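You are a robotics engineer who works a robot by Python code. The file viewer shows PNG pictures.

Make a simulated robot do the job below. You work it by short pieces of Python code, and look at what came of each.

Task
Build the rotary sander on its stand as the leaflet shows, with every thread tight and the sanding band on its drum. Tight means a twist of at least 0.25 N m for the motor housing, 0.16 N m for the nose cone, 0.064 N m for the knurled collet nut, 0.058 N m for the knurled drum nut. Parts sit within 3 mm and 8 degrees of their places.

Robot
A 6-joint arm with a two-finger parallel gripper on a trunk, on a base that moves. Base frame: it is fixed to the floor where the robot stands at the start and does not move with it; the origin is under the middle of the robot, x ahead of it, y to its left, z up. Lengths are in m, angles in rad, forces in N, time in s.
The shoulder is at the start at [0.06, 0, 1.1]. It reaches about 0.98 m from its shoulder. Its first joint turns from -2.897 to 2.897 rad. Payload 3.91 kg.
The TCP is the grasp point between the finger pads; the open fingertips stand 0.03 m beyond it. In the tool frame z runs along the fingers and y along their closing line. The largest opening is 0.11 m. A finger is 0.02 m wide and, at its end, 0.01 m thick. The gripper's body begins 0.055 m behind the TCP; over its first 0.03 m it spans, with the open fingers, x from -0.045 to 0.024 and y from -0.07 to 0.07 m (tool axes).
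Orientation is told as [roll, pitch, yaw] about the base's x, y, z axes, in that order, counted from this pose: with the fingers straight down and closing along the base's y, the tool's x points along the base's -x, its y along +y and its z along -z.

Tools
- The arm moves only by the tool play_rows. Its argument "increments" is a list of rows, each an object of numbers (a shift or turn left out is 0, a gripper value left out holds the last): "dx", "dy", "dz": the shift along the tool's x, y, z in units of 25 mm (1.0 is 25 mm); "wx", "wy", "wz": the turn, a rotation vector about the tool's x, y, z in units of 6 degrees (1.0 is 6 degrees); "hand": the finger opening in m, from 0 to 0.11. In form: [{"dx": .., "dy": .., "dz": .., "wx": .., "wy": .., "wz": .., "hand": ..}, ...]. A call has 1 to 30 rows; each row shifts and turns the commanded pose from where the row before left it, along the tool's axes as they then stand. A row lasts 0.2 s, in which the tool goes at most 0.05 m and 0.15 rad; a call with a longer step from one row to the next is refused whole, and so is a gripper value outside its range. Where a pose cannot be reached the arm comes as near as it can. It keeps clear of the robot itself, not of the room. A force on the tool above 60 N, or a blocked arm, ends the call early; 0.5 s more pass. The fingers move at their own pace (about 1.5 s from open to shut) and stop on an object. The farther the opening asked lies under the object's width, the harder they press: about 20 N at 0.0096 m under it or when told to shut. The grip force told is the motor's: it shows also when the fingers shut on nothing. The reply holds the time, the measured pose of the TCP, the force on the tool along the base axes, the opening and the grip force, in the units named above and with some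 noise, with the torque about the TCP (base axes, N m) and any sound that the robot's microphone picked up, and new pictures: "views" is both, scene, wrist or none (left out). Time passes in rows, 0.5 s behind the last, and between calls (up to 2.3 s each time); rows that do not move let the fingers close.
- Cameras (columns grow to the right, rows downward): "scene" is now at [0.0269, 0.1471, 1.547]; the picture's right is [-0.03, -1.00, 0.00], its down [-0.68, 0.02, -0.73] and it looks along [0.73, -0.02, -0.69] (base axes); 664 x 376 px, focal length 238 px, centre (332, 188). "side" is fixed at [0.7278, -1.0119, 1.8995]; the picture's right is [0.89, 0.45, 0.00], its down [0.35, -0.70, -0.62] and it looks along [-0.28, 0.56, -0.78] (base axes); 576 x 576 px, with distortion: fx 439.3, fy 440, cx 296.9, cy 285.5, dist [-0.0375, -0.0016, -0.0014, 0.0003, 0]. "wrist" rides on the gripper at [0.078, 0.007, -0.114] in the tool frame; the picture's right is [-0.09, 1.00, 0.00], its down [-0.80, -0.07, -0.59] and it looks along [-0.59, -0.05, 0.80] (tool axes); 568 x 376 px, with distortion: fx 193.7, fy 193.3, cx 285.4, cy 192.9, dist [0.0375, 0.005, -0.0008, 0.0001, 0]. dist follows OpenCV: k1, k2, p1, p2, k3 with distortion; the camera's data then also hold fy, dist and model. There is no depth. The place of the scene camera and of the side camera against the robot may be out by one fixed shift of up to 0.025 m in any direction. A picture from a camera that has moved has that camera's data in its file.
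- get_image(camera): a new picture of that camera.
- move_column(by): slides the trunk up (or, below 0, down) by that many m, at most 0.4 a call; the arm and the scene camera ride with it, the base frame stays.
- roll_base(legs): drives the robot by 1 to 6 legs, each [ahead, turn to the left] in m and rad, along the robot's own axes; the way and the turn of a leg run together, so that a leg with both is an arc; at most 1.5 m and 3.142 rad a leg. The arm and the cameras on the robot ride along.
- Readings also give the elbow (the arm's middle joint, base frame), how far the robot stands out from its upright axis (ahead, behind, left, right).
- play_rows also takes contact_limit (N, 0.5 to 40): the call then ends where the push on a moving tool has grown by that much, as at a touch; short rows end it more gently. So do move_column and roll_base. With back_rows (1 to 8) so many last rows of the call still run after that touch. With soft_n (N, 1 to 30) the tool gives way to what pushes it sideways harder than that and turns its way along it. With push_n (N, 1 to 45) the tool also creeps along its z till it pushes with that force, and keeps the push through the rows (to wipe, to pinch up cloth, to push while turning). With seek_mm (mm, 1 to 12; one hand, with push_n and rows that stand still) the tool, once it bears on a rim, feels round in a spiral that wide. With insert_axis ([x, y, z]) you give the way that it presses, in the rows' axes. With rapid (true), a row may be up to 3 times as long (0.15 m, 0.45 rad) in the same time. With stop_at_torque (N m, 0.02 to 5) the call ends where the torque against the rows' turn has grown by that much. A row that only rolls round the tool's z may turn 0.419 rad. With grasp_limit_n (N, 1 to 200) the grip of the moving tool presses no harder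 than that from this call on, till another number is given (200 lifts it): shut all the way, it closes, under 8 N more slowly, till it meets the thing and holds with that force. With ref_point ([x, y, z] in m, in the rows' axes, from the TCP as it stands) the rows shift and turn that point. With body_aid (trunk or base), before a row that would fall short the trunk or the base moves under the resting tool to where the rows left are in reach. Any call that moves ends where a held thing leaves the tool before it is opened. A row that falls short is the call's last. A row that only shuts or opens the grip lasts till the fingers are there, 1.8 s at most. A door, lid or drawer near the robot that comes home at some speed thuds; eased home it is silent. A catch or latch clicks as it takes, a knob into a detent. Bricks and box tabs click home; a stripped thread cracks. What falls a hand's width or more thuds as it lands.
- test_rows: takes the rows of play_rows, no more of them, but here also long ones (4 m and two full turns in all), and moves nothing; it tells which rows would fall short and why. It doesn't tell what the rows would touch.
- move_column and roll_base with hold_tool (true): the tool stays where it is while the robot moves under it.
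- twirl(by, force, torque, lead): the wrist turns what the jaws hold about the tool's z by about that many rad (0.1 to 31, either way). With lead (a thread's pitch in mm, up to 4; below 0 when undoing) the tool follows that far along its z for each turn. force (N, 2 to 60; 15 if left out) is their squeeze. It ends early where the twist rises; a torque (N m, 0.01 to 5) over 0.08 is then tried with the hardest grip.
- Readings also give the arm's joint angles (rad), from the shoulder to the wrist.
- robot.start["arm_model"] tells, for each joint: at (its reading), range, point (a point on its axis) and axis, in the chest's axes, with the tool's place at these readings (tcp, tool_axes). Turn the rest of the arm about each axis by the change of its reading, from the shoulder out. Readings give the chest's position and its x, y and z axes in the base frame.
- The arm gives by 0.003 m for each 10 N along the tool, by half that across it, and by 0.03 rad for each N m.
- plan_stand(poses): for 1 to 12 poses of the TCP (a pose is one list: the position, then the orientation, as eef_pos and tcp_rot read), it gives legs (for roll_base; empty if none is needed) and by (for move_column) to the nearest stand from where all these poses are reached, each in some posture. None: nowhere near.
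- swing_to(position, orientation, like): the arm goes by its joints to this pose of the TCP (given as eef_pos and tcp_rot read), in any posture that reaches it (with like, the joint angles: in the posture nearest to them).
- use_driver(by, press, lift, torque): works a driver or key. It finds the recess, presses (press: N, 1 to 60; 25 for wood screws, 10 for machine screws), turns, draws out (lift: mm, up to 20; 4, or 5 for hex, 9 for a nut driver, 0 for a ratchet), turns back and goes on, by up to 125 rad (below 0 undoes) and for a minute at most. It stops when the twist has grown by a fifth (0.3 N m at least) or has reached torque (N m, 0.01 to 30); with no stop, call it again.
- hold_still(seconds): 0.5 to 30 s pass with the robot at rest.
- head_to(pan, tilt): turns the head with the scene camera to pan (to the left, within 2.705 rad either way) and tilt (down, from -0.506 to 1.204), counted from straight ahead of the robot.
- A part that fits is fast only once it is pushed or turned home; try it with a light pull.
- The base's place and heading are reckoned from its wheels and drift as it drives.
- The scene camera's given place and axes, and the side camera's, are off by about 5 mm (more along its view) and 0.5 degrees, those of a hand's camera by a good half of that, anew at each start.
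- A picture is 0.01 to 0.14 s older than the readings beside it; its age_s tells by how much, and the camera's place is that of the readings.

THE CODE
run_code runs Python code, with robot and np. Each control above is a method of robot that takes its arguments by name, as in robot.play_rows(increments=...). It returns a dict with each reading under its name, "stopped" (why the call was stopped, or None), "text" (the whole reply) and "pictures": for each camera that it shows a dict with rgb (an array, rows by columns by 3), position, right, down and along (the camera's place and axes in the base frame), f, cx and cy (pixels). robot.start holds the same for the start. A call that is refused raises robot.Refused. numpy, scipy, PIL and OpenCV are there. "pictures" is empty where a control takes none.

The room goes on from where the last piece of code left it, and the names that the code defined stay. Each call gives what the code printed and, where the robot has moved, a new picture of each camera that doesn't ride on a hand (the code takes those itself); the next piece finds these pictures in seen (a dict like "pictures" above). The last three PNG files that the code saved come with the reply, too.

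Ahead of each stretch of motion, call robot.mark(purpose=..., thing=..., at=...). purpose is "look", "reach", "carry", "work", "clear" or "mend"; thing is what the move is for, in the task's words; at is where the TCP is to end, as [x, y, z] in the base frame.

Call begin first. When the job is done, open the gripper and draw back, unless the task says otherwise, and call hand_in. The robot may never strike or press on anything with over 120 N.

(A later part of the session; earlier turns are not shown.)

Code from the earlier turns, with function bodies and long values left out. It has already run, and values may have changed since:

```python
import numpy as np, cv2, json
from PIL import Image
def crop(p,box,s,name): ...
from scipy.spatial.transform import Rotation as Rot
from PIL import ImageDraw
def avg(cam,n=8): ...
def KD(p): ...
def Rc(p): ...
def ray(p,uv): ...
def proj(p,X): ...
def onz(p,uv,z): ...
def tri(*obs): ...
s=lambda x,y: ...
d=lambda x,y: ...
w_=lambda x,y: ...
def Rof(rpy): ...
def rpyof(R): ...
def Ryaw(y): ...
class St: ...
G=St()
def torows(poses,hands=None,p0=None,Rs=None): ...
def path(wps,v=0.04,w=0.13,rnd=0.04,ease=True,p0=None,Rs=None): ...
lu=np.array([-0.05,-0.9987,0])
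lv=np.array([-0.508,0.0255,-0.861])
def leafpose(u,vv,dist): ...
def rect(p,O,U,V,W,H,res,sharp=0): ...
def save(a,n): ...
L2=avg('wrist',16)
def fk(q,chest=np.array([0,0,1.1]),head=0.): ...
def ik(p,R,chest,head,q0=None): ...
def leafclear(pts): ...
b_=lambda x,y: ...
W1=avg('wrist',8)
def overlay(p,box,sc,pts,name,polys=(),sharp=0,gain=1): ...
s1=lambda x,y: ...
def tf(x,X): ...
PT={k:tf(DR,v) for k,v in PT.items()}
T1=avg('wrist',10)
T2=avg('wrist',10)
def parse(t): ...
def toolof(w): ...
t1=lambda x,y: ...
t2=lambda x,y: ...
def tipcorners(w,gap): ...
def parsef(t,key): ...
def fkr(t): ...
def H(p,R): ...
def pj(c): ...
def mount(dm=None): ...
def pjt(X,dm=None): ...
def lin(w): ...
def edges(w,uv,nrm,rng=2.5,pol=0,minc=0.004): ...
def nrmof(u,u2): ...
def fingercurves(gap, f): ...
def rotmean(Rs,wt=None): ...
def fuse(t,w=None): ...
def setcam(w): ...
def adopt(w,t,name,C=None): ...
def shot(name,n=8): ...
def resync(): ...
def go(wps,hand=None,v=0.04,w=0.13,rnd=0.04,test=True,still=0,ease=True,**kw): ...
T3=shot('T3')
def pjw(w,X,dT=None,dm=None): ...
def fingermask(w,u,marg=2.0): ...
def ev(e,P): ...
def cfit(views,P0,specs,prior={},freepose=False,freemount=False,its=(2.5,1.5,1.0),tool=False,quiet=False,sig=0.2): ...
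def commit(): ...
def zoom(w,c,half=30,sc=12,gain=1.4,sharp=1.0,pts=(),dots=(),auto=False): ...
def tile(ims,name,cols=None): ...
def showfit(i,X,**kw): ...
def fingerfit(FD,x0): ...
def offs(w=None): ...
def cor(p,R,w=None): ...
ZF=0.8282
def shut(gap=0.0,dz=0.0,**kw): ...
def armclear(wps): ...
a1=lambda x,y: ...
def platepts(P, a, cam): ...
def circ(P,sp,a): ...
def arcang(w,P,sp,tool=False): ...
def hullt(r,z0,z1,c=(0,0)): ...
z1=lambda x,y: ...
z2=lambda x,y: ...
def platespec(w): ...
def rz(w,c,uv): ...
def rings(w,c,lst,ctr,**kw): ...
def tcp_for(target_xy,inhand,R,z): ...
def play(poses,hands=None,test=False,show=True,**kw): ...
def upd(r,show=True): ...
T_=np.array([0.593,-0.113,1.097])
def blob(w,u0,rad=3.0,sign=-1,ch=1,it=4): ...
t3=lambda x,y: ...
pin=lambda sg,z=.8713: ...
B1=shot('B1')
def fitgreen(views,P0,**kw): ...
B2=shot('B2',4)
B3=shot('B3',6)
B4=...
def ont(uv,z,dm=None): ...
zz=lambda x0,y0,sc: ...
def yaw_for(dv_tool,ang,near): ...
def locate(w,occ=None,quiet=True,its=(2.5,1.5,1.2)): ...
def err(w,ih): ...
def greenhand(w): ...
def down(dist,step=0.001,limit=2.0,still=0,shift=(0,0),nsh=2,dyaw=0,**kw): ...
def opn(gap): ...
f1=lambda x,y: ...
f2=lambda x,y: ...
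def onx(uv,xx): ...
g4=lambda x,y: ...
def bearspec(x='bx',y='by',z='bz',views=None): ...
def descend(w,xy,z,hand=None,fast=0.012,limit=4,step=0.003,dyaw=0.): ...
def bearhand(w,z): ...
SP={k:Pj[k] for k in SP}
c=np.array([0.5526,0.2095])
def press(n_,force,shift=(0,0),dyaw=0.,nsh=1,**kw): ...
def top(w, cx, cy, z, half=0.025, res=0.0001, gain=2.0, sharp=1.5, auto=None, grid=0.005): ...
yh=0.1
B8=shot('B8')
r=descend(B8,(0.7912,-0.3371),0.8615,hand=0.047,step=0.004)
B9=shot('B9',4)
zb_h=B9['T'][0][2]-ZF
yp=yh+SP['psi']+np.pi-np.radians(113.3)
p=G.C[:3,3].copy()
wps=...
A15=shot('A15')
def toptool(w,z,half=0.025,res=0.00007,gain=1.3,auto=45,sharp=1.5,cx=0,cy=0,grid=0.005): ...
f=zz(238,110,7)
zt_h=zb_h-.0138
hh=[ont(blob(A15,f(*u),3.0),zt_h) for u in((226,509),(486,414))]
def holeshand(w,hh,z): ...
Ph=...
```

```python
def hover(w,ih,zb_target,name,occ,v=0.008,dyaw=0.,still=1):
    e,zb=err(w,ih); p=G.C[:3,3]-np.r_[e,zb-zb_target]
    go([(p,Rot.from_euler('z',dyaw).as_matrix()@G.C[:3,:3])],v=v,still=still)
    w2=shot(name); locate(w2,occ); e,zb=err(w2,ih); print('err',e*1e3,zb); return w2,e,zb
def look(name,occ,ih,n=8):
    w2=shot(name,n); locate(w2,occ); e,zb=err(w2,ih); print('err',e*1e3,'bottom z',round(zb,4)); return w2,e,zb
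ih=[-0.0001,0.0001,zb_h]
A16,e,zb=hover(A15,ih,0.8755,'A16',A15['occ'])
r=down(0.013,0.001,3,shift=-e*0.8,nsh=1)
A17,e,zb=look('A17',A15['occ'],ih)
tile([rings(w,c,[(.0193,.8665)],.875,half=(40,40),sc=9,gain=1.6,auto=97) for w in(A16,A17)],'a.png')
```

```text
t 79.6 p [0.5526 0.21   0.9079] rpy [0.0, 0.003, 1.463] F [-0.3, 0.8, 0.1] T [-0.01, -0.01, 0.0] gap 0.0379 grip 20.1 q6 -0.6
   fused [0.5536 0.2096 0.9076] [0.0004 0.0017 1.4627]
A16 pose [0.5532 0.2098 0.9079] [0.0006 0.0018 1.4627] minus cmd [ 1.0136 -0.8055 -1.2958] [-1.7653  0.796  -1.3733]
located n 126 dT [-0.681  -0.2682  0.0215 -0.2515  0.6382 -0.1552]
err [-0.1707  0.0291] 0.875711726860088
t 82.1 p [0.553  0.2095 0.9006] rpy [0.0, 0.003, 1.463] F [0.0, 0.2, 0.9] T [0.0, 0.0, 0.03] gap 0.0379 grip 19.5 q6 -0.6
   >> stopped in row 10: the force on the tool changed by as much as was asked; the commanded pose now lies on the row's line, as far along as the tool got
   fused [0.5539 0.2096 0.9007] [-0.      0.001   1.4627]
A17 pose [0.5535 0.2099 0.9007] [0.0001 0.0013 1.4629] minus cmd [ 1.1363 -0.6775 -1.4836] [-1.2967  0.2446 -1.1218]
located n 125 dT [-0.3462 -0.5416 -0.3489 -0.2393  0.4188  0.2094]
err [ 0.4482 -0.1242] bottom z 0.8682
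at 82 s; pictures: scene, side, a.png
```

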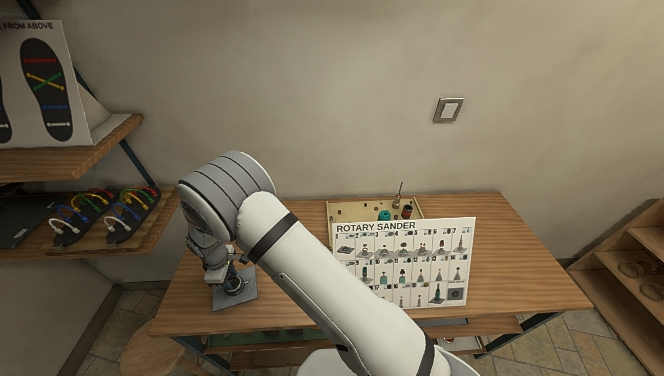

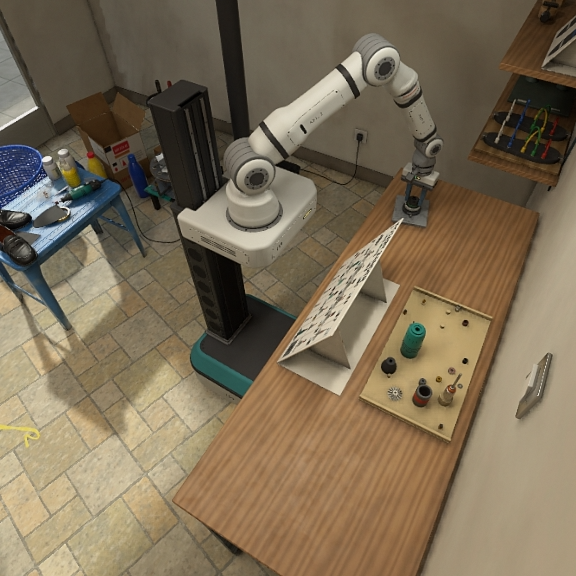

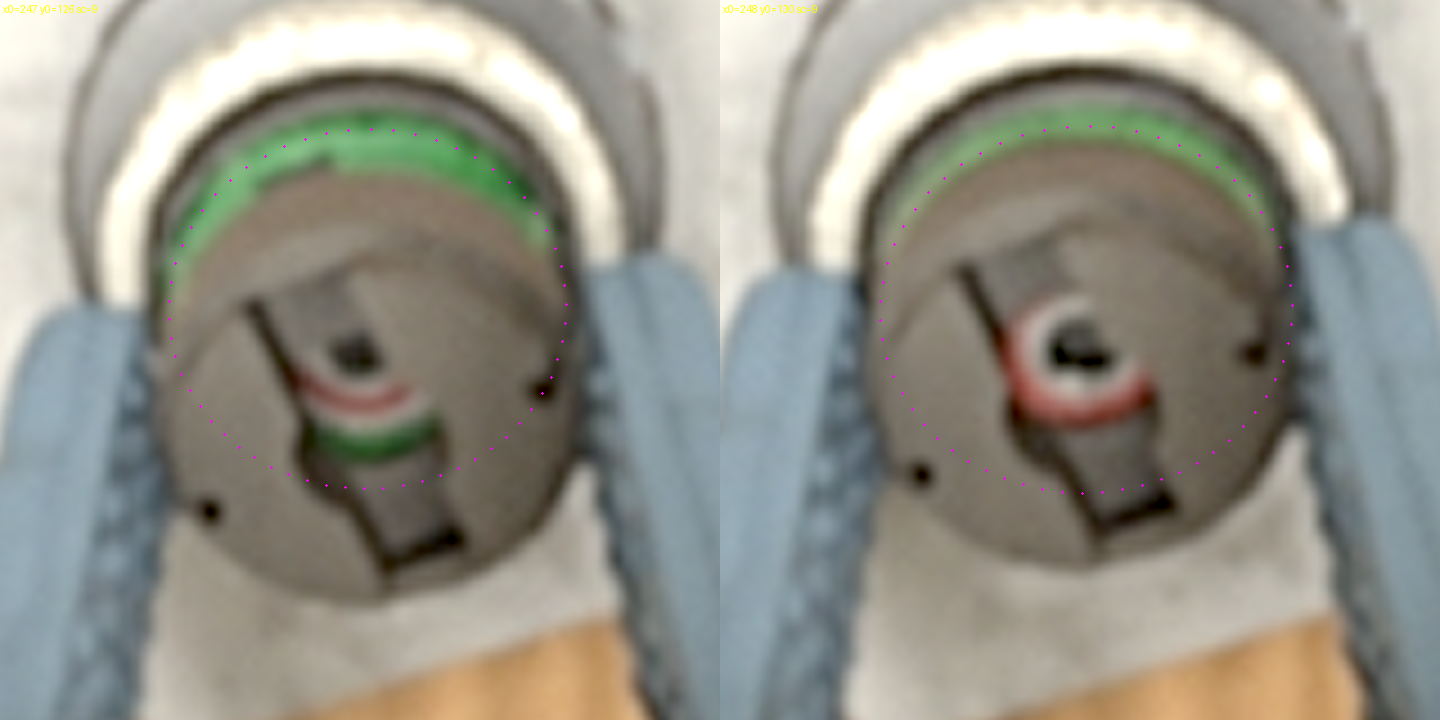

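```python
r=press(4,7,shift=-e*0.5)
A18,e,zb=look('A18',A15['occ'],ih)
m=[ont(blob(A18,pjt(q)[0],3.0),zt_h) for q in hh]; print(m,hh)
```

```text
t 83.1 p [0.5527 0.2096 0.9006] rpy [-0.002, 0.003, 1.463] F [1.1, -1.23, 7.28] T [-0.06, -0.06, 0.02] gap 0.0379 grip 19.5 q6 -0.597
   fused [0.5538 0.2093 0.9002] [-0.0017  0.0013  1.4624]
A18 pose [0.5536 0.2093 0.9003] [-0.0012  0.0012  1.4622] minus cmd [ 1.4583 -1.2693 -1.4176] [-1.285  -1.0466 -1.825 ]
located n 126 dT [-0.7211  0.0851  0.0004 -0.0675  0.4707  0.21  ]
err [ 0.211  -0.0212] bottom z 0.8682
[array([-0.0063, -0.0143,  0.0184]), array([0.004 , 0.0149, 0.0184])] [array([-0.0061, -0.0156,  0.0184]), array([0.004 , 0.0149, 0.0184])]
at 83 s; pictures: scene, side
```

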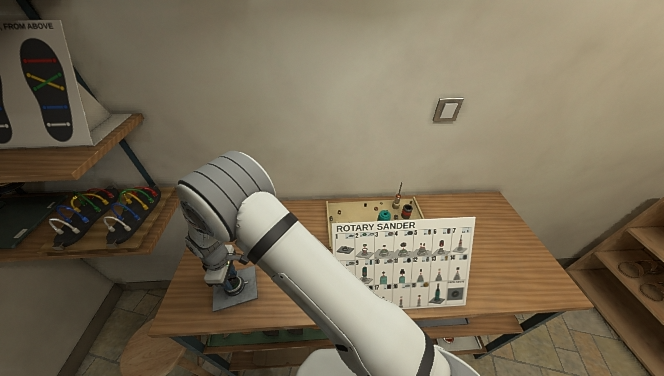

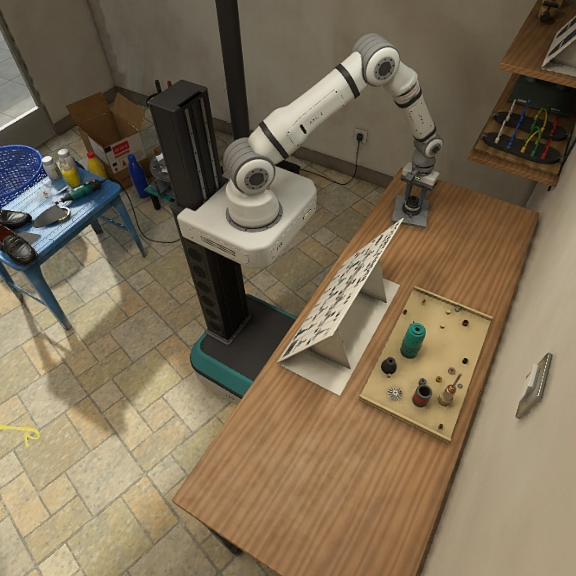

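```python
robot.mark(purpose='clear',thing='brush holder',at=[c[0],c[1],0.95])
shut(gap=0.046,dz=0.0025)
A19=shot('A19'); locate(A19,[])
PT['brushA']=onz(T1,t1(1060,30),0.834); PT['brushB']=tri((T1,t1(399,566)),(T2,t2(389,609)),(W1,(290+152/5-.5,232/5-.5)))[0]; print(PT['brushA'],PT['brushB'])
ims=[]
for k in('brushA','brushB'):
    for n,w in G.shots.items():
        u=pjw(w,PT[k]); cc=(PT[k]-w['position'])@Rc(w)
        if cc[2]>0.05 and abs(cc[0]/cc[2])<1.6 and fingermask(w,u,0)[0]: 
            im=zoom(w,u[0],15,10,gain=1.5,sharp=1.5); ImageDraw.Draw(im).text((3,20),k+' '+n,fill=(255,255,0)); ims.append(im)
tile(ims,'a.png',5)
tile([top(A19,c[0],c[1],z,gain=1.3,auto=70,res=0.00007) for z in(.882,)]+[Image.fromarray(rect(L2,T_+0.265*lu+0.04*lv,lu,lv,0.04,0.022,0.00005,2.5))],'b.png')
```

```text
t 83.8 p [0.5528 0.2097 0.9003] rpy [-0.002, 0.003, 1.463] F [-0.1, 0.0, -0.3] T [-0.03, 0.02, 0.01] gap 0.0459 grip 0.0 q6 -0.597
   fused [0.5538 0.2094 0.9002] [-0.001   0.0013  1.4614]
A19 pose [0.5536 0.2095 0.9002] [-0.0004  0.0014  1.4615] minus cmd [ 1.4457 -1.1305 -4.0267] [-1.3979 -0.215  -2.5256]
located n 129 dT [-0.6469 -0.0169 -0.18   -0.4713  0.4246  0.7494]
[ 0.6701 -0.2261  0.834 ] [ 0.8569 -0.5138  0.835 ]
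at 84 s; pictures: scene, side, a.png, b.png
```

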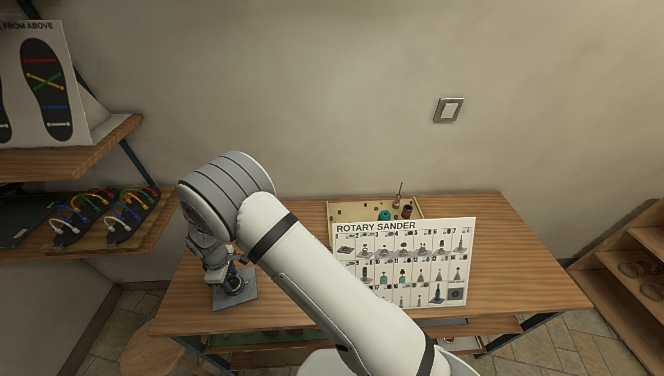

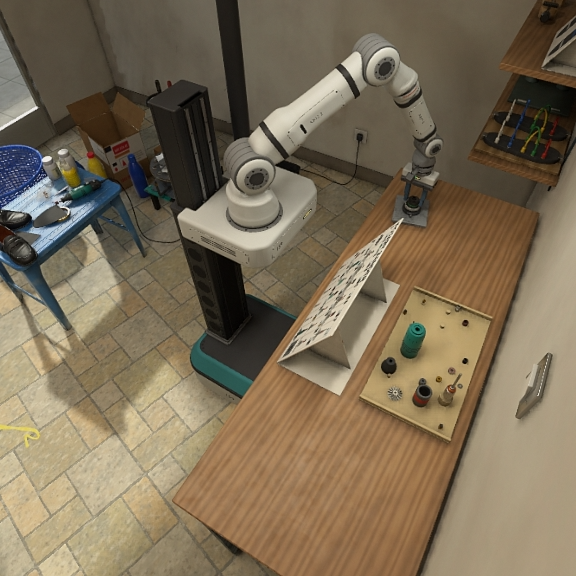

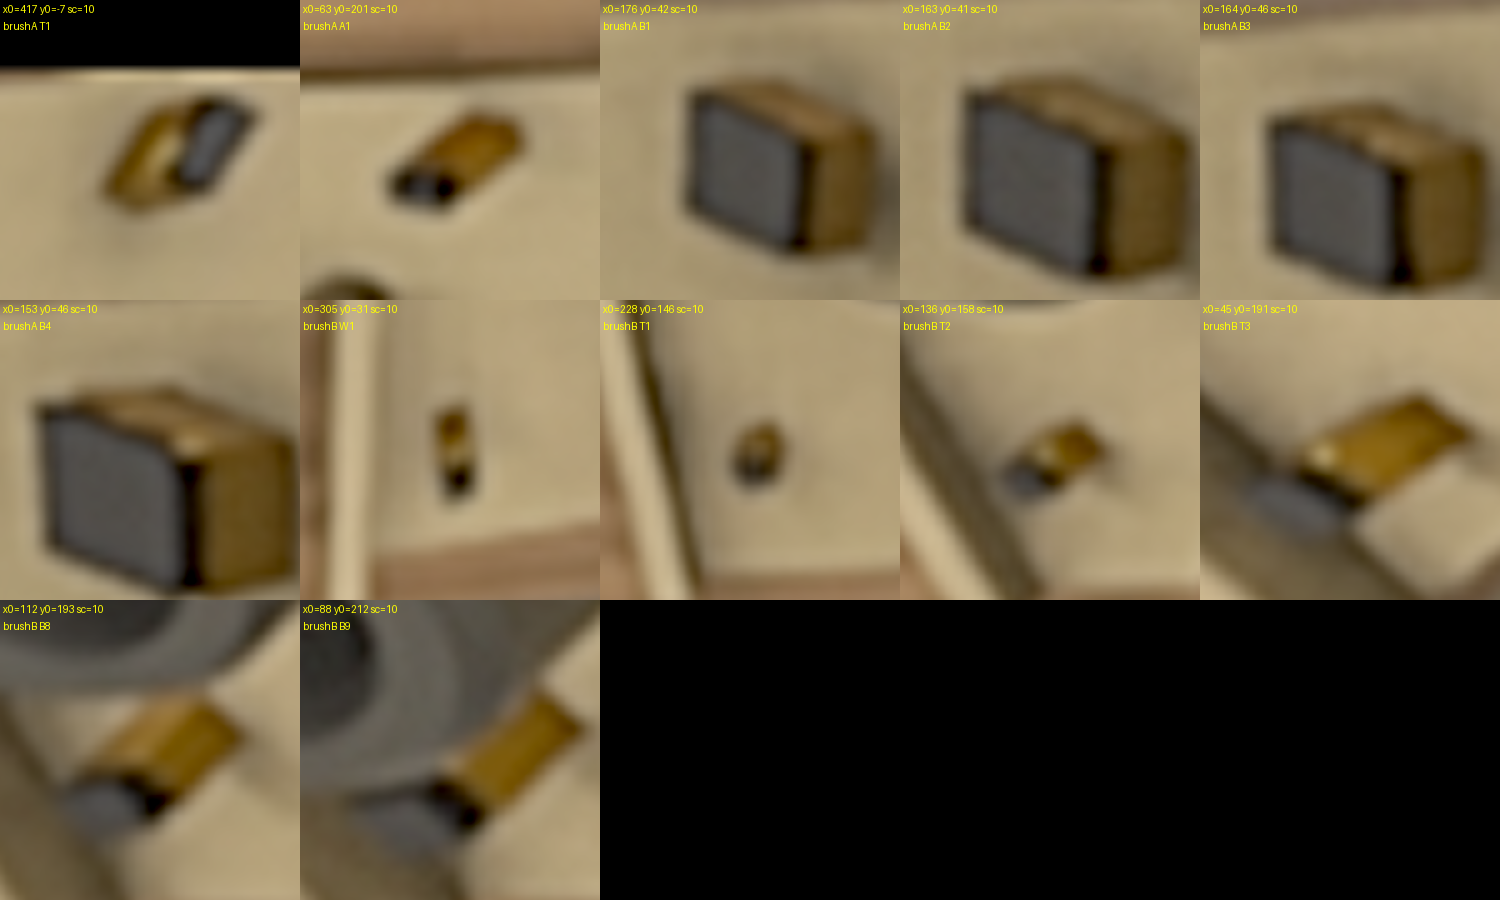

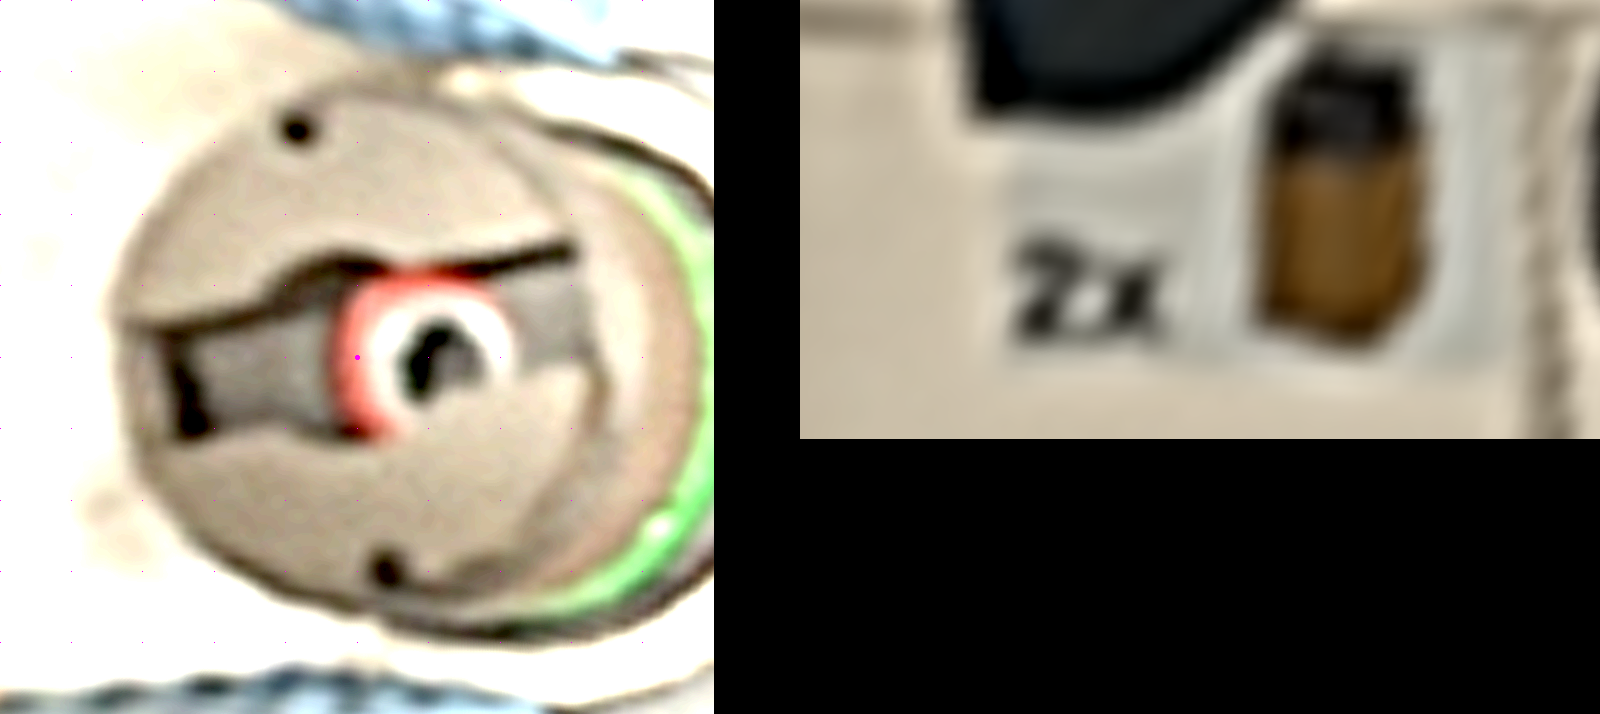

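```python
BE=[(0,1),(1,2),(2,3),(3,0),(4,5),(5,6),(6,7),(7,4),(0,4),(1,5),(2,6),(3,7)]
def boxv(P,sp):
    x,y,z0,z1,a,b,an=[ev(e,P) for e in sp[7]]; u=np.array([np.cos(an),np.sin(an)]); v=np.array([-u[1],u[0]])
    q=np.array([[x,y]+sa*a/2*u+sb*b/2*v for sa,sb in((1,1),(-1,1),(-1,-1),(1,-1))]); return np.vstack([np.c_[q,np.full(4,z0)],np.c_[q,np.full(4,z1)]])
_circ2=circ; _arc2=arcang
def circ(P,sp,a):
    if isinstance(sp[4],str) and sp[4] in('box','boxtop'):
        V=boxv(P,sp); i=np.floor(a).astype(int); t=(a-i)[:,None]; E=np.array(BE)[i]; return V[E[:,0]]*(1-t)+V[E[:,1]]*t
    return _circ2(P,sp,a)
def arcang(w,P,sp,tool=False):
    if isinstance(sp[4],str) and sp[4] in('box','boxtop'):
        V=boxv(P,sp); u=pjt(V) if tool else pjw(w,V); h=list(cv2.convexHull(u.astype(np.float32),returnPoints=False).ravel()); out=[]
        for k,(i,j) in enumerate(BE):
            on=(i in h and j in h and abs(h.index(i)-h.index(j)) in(1,len(h)-1))
            if (sp[4]=='box' and on) or (sp[4]=='boxtop' and 4<=k<8):
                L=np.linalg.norm(u[i]-u[j])
                if L>3: out.append(k+np.linspace(1.3/L,1-1.3/L,max(2,int(L-2))))
        return np.concatenate(out) if out else np.array([0.5])
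    return _arc2(w,P,sp,tool)
def boxspec(x,y,z0,z1,a,b,an,pol,views,kind='box'): return (x,y,f'({z0}+{z1})/2',0.004,kind,pol,views,(x,y,z0,z1,a,b,an))
cv_=[onz(B1,zz(176,42,10)(x-600,y),0.8415) for x,y in((690,92),(808,140),(803,250),(686,208))]; print(np.array(cv_))
VA=[B1,B2,B3,B4,T1]
PA=cfit(VA,dict(x=.6705,y=-.2255,z0=ZF,z1=.8415,a=.0075,b=.007,an=0.4),[boxspec('x','y','z0','z1','a','b','an',[0.3,0.6,1],VA)],prior=dict(z0=0,an=.5),its=(3,2,1.2,1.2))
tile([showfit(i,[PA['x'],PA['y'],.835],half=18,sc=10) for i in range(4)],'a.png')
```

```text
[[ 0.6668 -0.2263  0.8415]
 [ 0.6697 -0.2198  0.8415]
 [ 0.6754 -0.2224  0.8415]
 [ 0.6727 -0.2292  0.8415]]
fit n 141 mad px 0.649 x=671.37(0.03) y=-224.39(0.08) z1=844.48(0.23) a=6.75(0.09) b=7.68(0.10) an=733.24(22.18)
at 84 s; pictures: a.png
```

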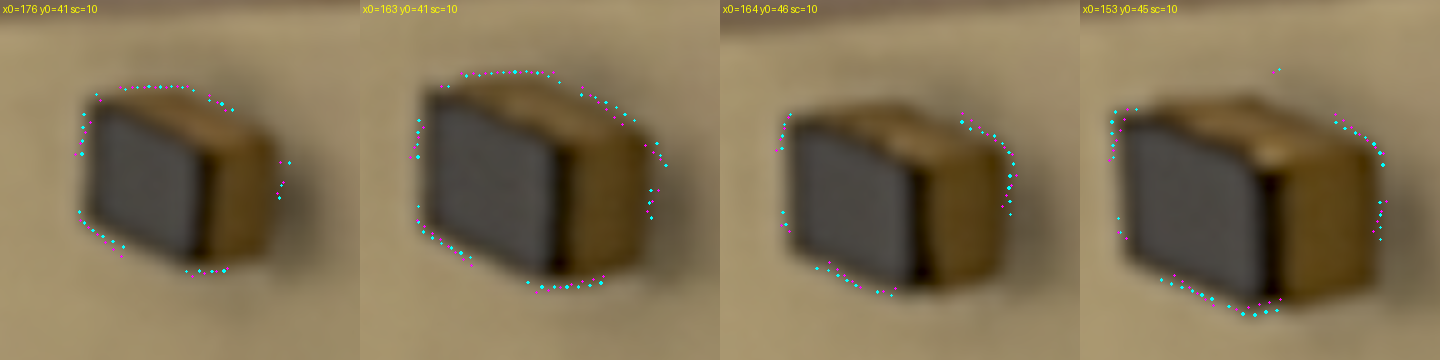

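```python
PA=cfit(VA,dict(x=.671,y=-.2245,z0=ZF,z1=.8425,a=.0066,b=.0074,an=-0.42),[boxspec('x','y','z0','z1','a','b','an',[0.3,0.6,1],VA)],prior=dict(z0=0,an=.5),its=(3,2,1.2,1.2),freepose=True)
ims=[showfit(i,[PA['x'],PA['y'],.835],half=18,sc=10) for i in range(4)]
VB=[T2,T3,B8,B9,T1]
for w in(T2,T3,B8,B9): ims.append(top(w,.857,-.514,.8435,half=.018,res=.0001,gain=1.5))
tile(ims,'a.png',4)
```

```text
fit n 269 mad px 0.147 x=671.52(0.19) y=-224.49(0.22) z1=843.60(0.19) a=7.73(0.05) b=7.15(0.08) an=-465.71(7.93)
dT [[ 0.2923 -0.4596  0.0412 -0.4562 -0.1117  0.4463]
 [ 0.2045 -0.1942 -0.0136 -0.0901 -0.1934  0.3147]
 [-0.6909 -0.0147 -0.0156 -0.0724  0.3041 -0.3512]
 [-0.4522  0.304   0.0738  0.1692  0.1378 -0.4922]
 [ 0.6464  0.3639  0.1873  1.0804 -1.2024 -1.4497]]
at 84 s; pictures: a.png
```

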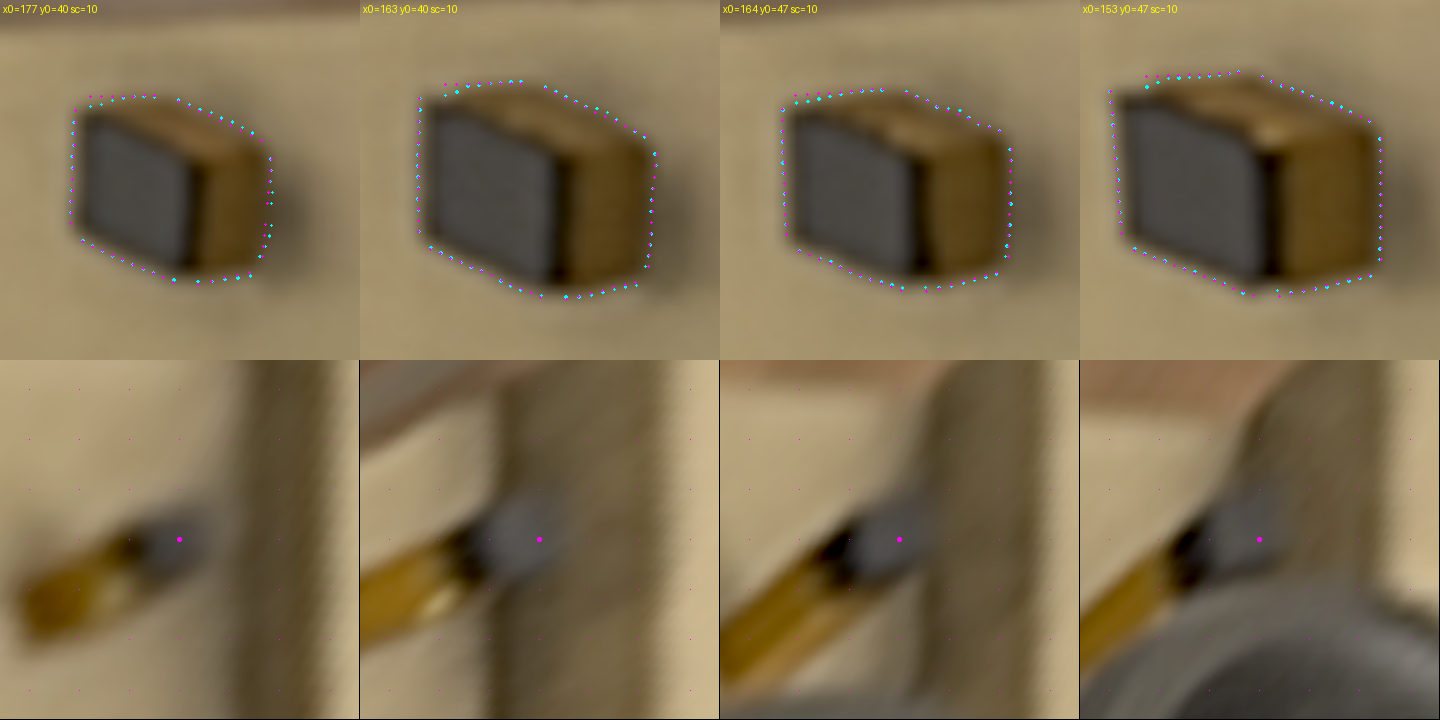

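```python
yA=PA['an']+np.pi/2
robot.mark(purpose='reach',thing='first carbon brush',at=[PA['x'],PA['y'],0.868])
p=G.C[:3,3].copy()
wps=[(p+[0,0,0.065],Ryaw(1.46)),([0.71,0.02,0.975],Ryaw(yA)),([0.695,-0.19,0.96],Ryaw(yA)),([PA['x'],PA['y'],0.925],Ryaw(yA)),([PA['x'],PA['y'],0.886],Ryaw(yA))]
armclear(wps)
```

```text
arm axis clear 0.088 camera/body clear 0.074
at 84 s; pictures: none, as the robot has not moved
```

```python
go(wps,hand=0.024,rnd=0.04,still=1)
B10=shot('B10',12)
tile([zoom(B10,(288,155),(45,35),9,gain=1.4),top(B10,PA['x'],PA['y'],.8436,half=.012,res=.00004,gain=1.6)],'a.png')
```

```text
t 87.8 p [ 0.6708 -0.2247  0.8807] rpy [0.001, 0.003, 1.107] F [0.0, -0.4, 1.1] T [0.03, 0.02, 0.01] gap 0.0374 grip 20.1 q6 -1.101
   fused [ 0.6718 -0.2251  0.8812] [0.0021 0.003  1.1066]
B10 pose [ 0.6715 -0.225   0.8813] [0.0022 0.003  1.1067] minus cmd [ 0.0015 -0.511  -4.6518] [-1.7147  3.3162  1.5758]
at 88 s; pictures: scene, side, a.png
```

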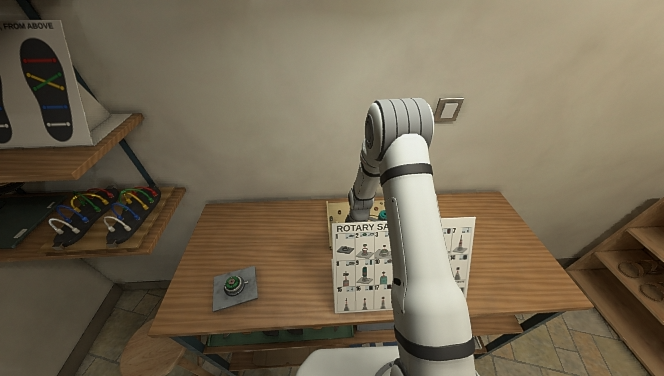

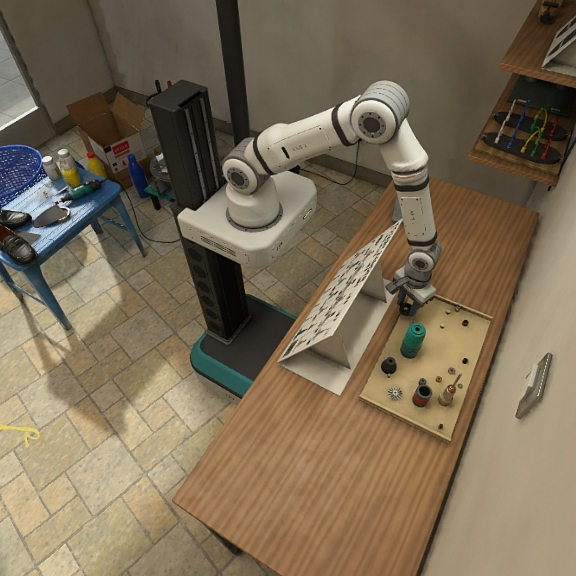

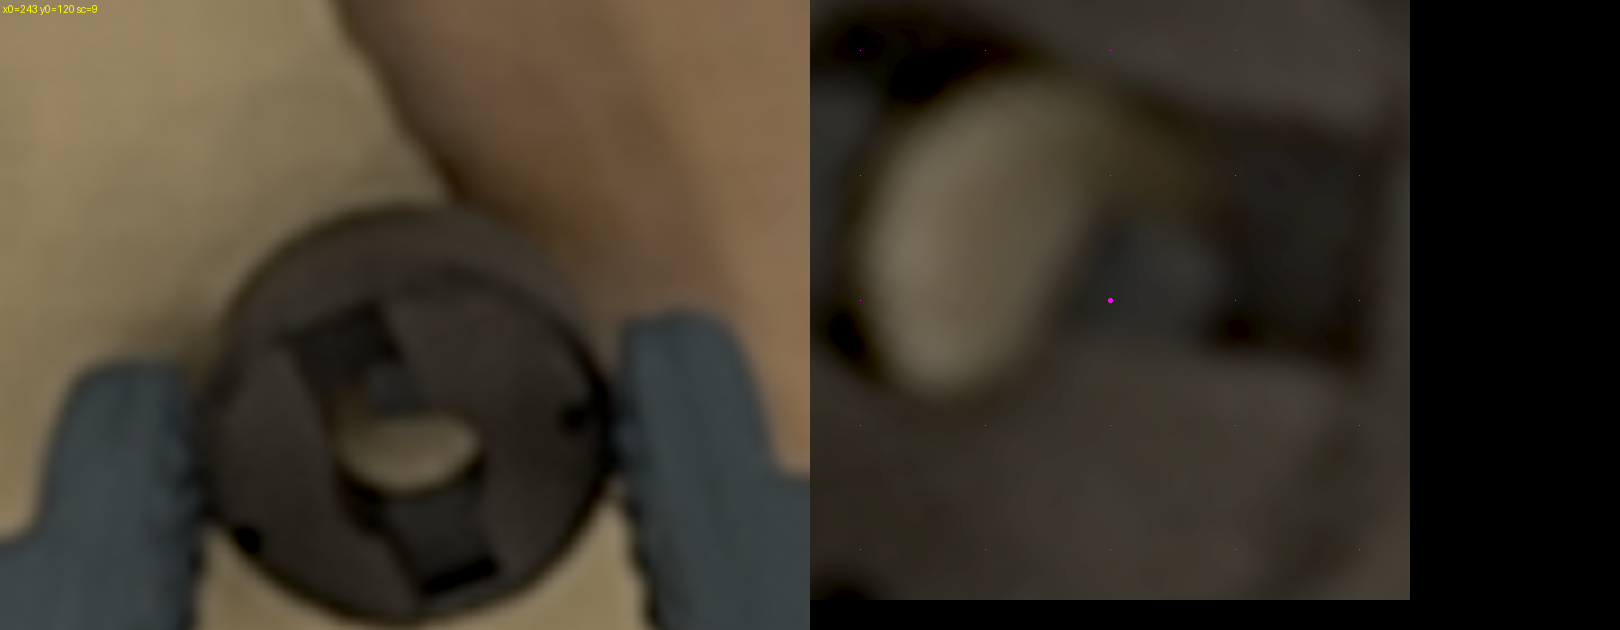

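```python
def go(wps,hand=None,v=0.04,w=0.13,rnd=0.04,test=True,still=0,ease=True,hand_after=0.045,**kw):
    ps=path(wps,v,w,rnd,ease,G.C[:3,3],G.C[:3,:3]); ps+= [ps[-1]]*still
    p0=G.C[:3,3].copy(); hs=[None]*len(ps)
    if hand is not None:
        k=[i for i,(q,_) in enumerate(ps) if np.linalg.norm(q-p0)>hand_after]
        k0=min(k[0]+2,len(ps)-1) if k else 0
        hs=[hand if i>=k0 else None for i in range(len(ps))]
    for i in range(0,len(ps),30):
        r=play(ps[i:i+30],hs[i:i+30],test=test,show=(i+30>=len(ps)),**kw)
        if r['stopped']: return r
    return r
G.C[2,3]=B10['T'][0][2]
robot.mark(purpose='mend',thing='brush holder',at=[c[0],c[1],0.90])
p=G.C[:3,3].copy()
wps=[(p+[0,0,0.04],Ryaw(yA)),([0.695,-0.19,0.96],Ryaw(yA)),([0.71,0.02,0.97],Ryaw(yA)),([c[0],c[1],0.96],Ryaw(yp)),([c[0],c[1],0.925],Ryaw(yp))]
go(wps,rnd=0.04,still=1)
A20=shot('A20'); locate(A20,[hullt(.0193,.018,.034)])
tile([zoom(A20,(288,160),(50,50),7,gain=1.6,auto=97),toptool(A20,zb_h-.0138,auto=75)],'a.png')
Ph=cfit([A20],dict(x=0,y=0,z=zb_h,r=.0193),[('x','y','z','r',[(-50,50)],[-1,1,-0.2])],prior=dict(z=0,r=1e-4),tool=True,its=(3,2,1.2))
```

```text
t 91.3 p [0.5529 0.2087 0.9253] rpy [-0.002, 0.001, 1.462] F [0.2, -0.2, -0.5] T [0.01, 0.0, 0.01] gap 0.0374 grip 20.3 q6 -0.597
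   fused [0.5537 0.2086 0.9251] [-0.0015  0.0009  1.4619]
A20 pose [0.5535 0.2087 0.9252] [-0.0014  0.0011  1.4622] minus cmd [ 0.8666 -0.761   0.2121] [-1.2519 -1.2952 -1.8731]
located n 111 dT [-0.2862 -0.1597  0.2942 -0.3533  0.0959  0.4106]
fit n 28 mad px 0.259 x=1.75(0.14) y=0.19(0.14) r=19.28(0.10)
at 91 s; pictures: scene, side, a.png
```

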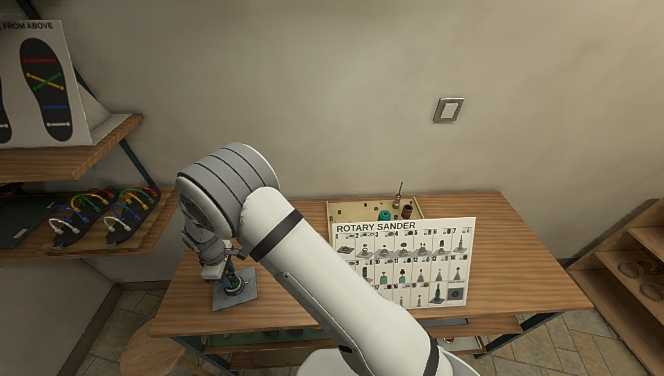

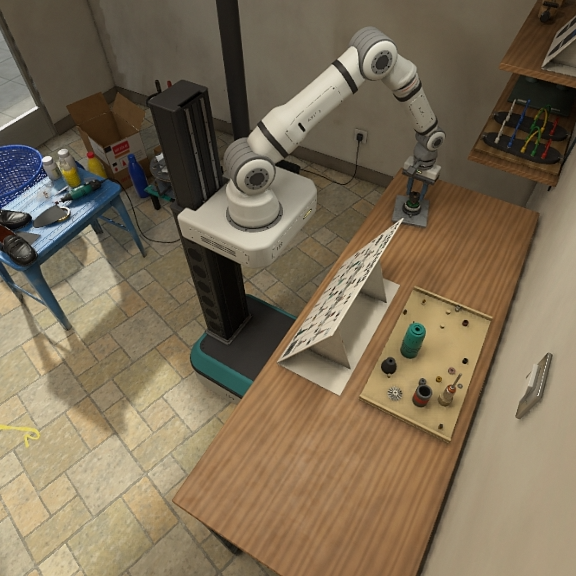

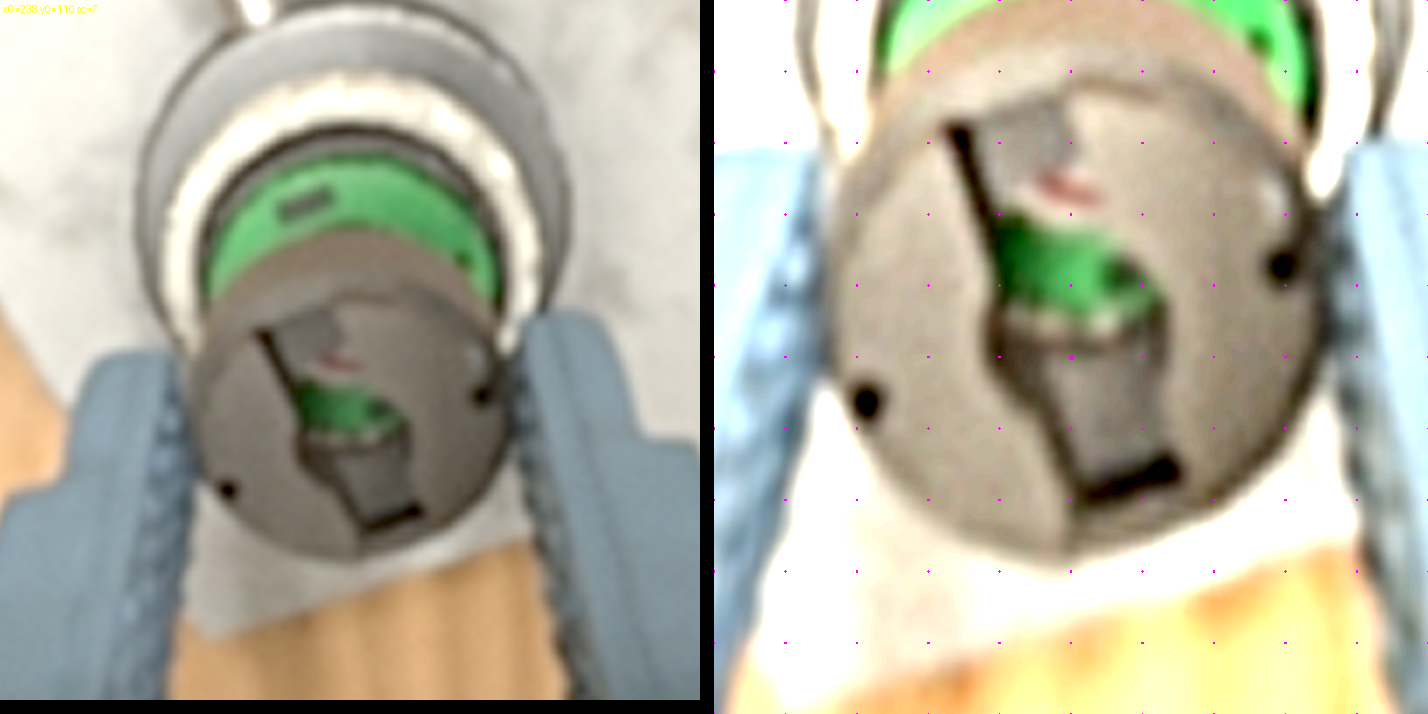

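```python
ih=[-0.0001,0.0001,0.0362]; oc=[hullt(.0193,.022,.038)]
A21,e,zb=hover(A20,ih,0.8755,'A21',oc)
r=down(0.013,0.001,3,shift=-e*0.8,nsh=1)
A22,e,zb=look('A22',oc,ih)
tile([rings(w,c,[(.0193,.8665)],.875,half=(40,40),sc=9,gain=1.6,auto=97) for w in(A21,A22)],'a.png')
```

```text
t 92.2 p [0.552  0.2081 0.911 ] rpy [-0.002, 0.001, 1.462] F [0.2, 0.2, 0.1] T [0.01, 0.02, 0.0] gap 0.0374 grip 20.3 q6 -0.595
   fused [0.5531 0.2092 0.9119] [-0.0025 -0.0006  1.462 ]
A21 pose [0.5529 0.2091 0.9116] [-0.0026  0.0004  1.4622] minus cmd [ 0.8222 -1.2349  0.4518] [-0.6601 -2.5368 -1.8926]
located n 126 dT [-0.4955 -0.3442  0.3345 -0.1512  0.4113  0.6081]
err [-0.2201 -0.6298] 0.8757800024370105
t 94.3 p [0.5517 0.2106 0.9064] rpy [-0.002, 0.001, 1.462] F [0.1, 1.2, 1.3] T [-0.02, 0.01, -0.01] gap 0.0374 grip 20.2 q6 -0.595
   >> stopped in row 8: the force on the tool changed by as much as was asked; the commanded pose now lies on the row's line, as far along as the tool got
   fused [0.5531 0.2104 0.9056] [-0.0019  0.0003  1.462 ]
A22 pose [0.5528 0.2102 0.9055] [-0.002   0.0006  1.4622] minus cmd [ 0.5222 -0.6701  0.556 ] [-0.7839 -1.9143 -1.8503]
located n 125 dT [-0.2072 -0.2897 -0.2406 -0.5261  0.1177  0.0765]
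err [-0.0677  0.4753] bottom z 0.869
at 94 s; pictures: scene, side, a.png
```

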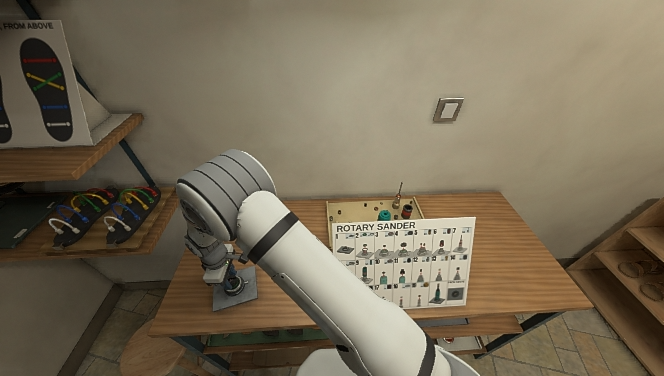

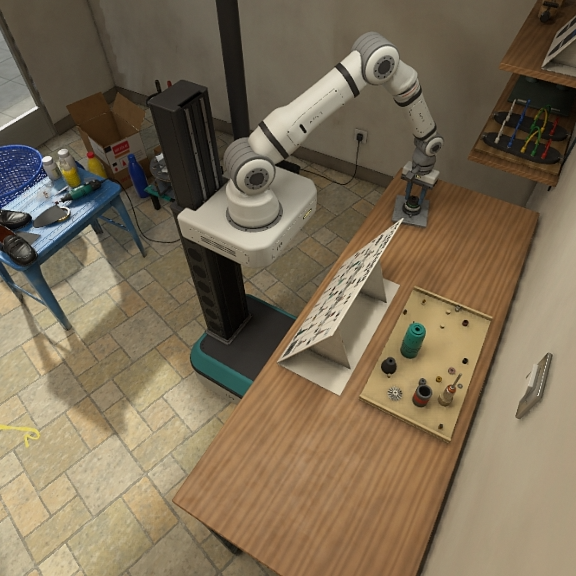

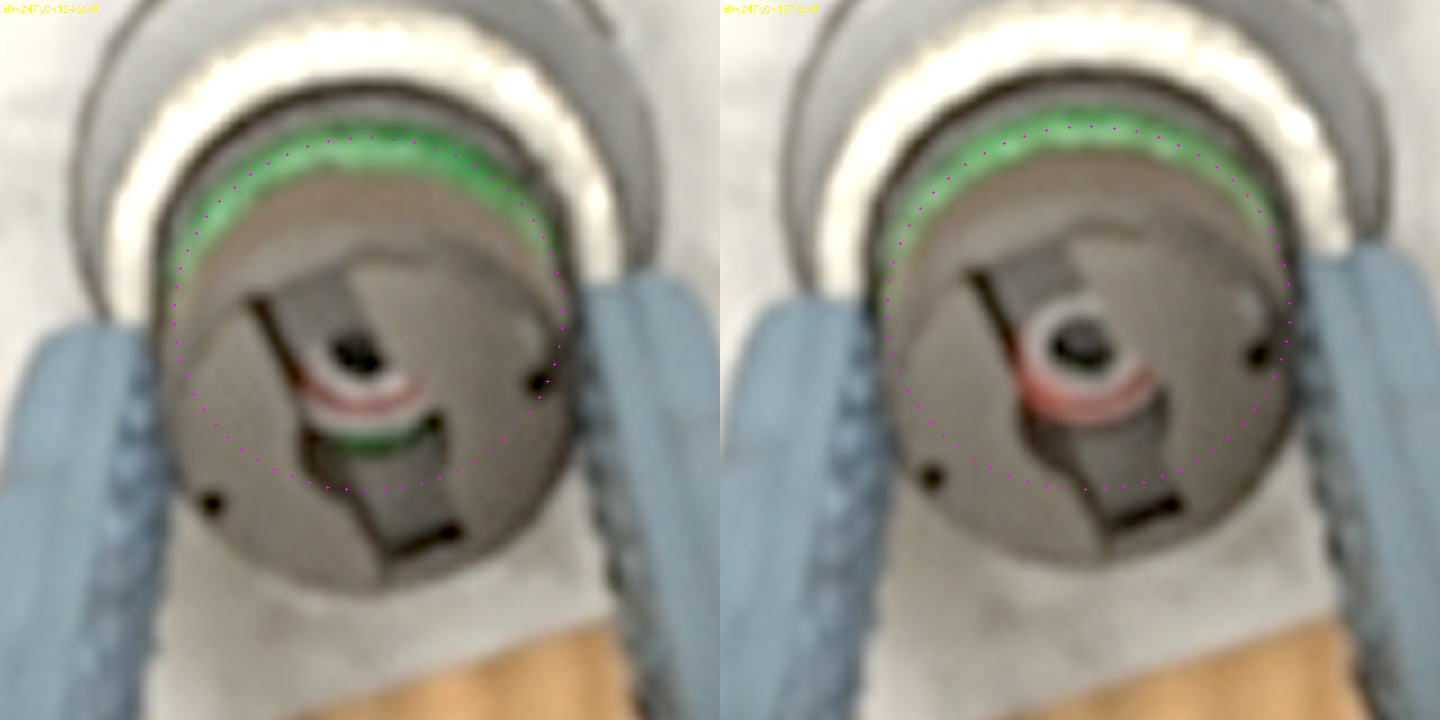

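```python
robot.mark(purpose='clear',thing='brush holder',at=[c[0],c[1],0.95])
opn(0.046)
A23=shot('A23'); locate(A23,[])
def holez(w):
    out=[]
    for sg in(1,-1):
        X=np.array([c[0]+sg*.01575*np.cos(SP['psi']),c[1]+sg*.01575*np.sin(SP['psi']),.8837]); out.append(onz(w,blob(w,pjw(w,X)[0],2.3),.8837))
    print((np.mean(out,0)[:2]-c)*1e3,np.linalg.norm(out[0]-out[1])*1e3)
holez(A19);holez(A23)
tile([top(w,c[0],c[1],.8837,gain=1.3,auto=70,res=0.00007) for w in(A19,A23)],'a.png')
```

```text
t 95.1 p [0.5533 0.2096 0.9053] rpy [-0.002, 0.001, 1.462] F [0.02, 0.16, 0.2] T [-0.02, 0.02, 0.02] gap 0.0459 grip 0.0 q6 -0.597
   fused [0.5539 0.2091 0.9053] [-0.0019  0.0004  1.462 ]
A23 pose [0.5535 0.2092 0.9054] [-0.0018  0.0004  1.4621] minus cmd [ 1.2431 -1.66    0.5234] [-0.6122 -1.754  -1.982 ]
located n 128 dT [-0.8735 -0.3374 -0.355  -0.6124  0.7015  0.58  ]
[ 0.3037 -0.1424] 31.152350616305114
[-2.5566  2.6387] 27.429433647394195
at 95 s; pictures: scene, side, a.png
```

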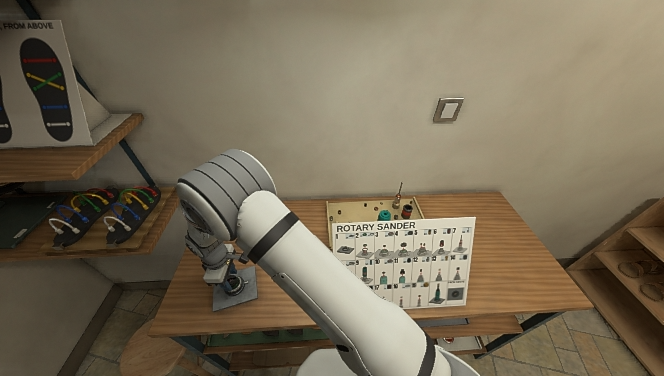

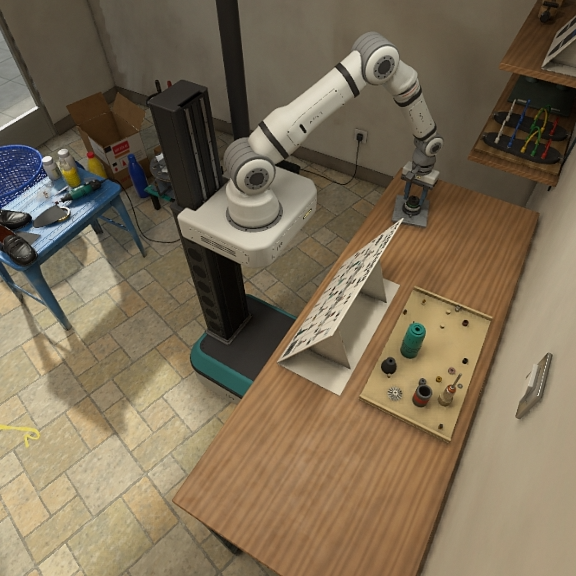

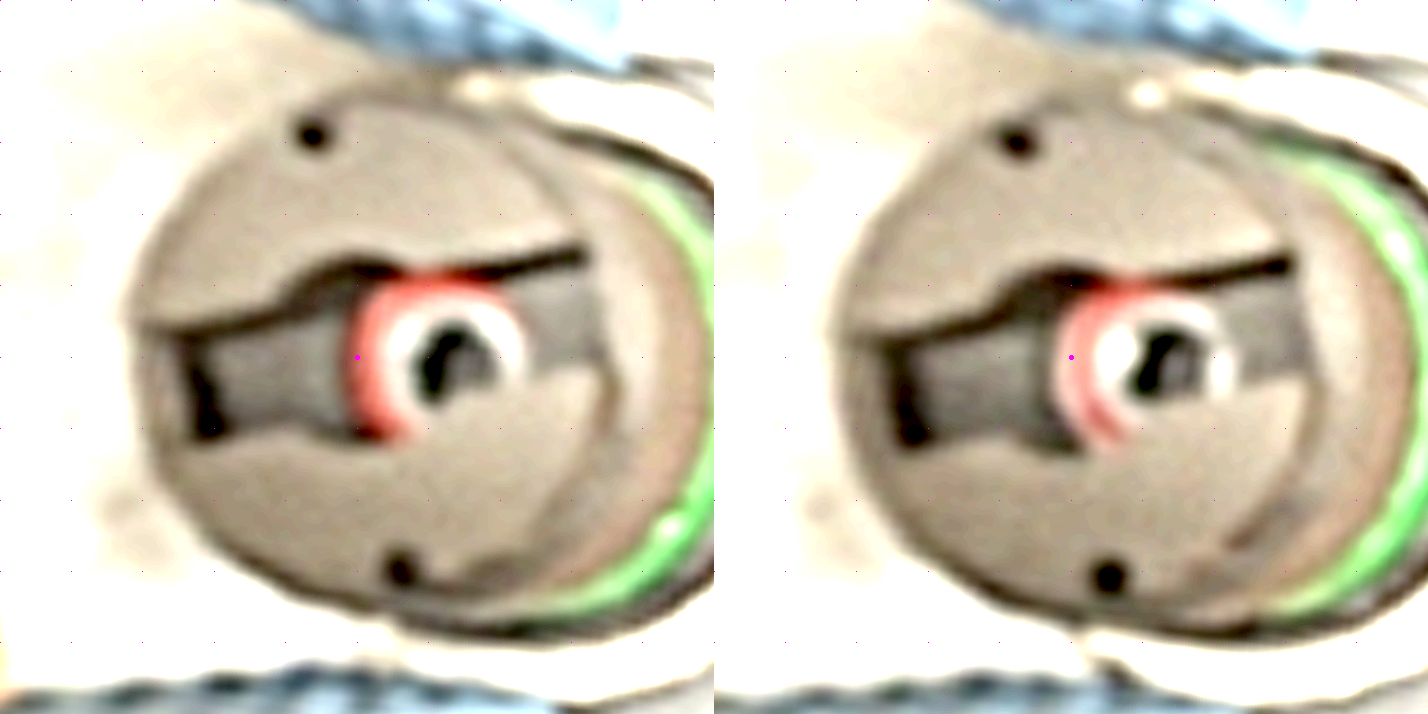

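```python
robot.mark(purpose='reach',thing='first carbon brush',at=[PA['x'],PA['y'],0.868])
p=G.C[:3,3].copy()
wps=[(p+[0,0,0.06],Ryaw(1.46)),([0.71,0.02,0.975],Ryaw(yA)),([0.695,-0.19,0.96],Ryaw(yA)),([PA['x'],PA['y'],0.925],Ryaw(yA)),([PA['x'],PA['y'],0.884],Ryaw(yA))]
go(wps,hand=0.024,rnd=0.04,still=1)
B11=shot('B11',16)
tile([zoom(B11,(288,155),(30,30),12,gain=1.4),top(B11,PA['x'],PA['y'],.8436,half=.012,res=.000034,gain=1.6)],'a.png')
```

```text
t 99.2 p [ 0.6709 -0.2246  0.8836] rpy [0.004, -0.001, 1.105] F [0.5, -0.5, 0.1] T [0.0, -0.01, 0.01] gap 0.0234 grip 0.1 q6 -1.117
   fused [ 0.6721 -0.2252  0.8836] [ 0.005  -0.0016  1.1046]
B11 pose [ 0.6718 -0.2251  0.8836] [ 0.005  -0.0016  1.1043] minus cmd [ 0.2585 -0.632  -0.3658] [ 3.6484  3.7217 -0.7914]
at 99 s; pictures: scene, side, a.png
```

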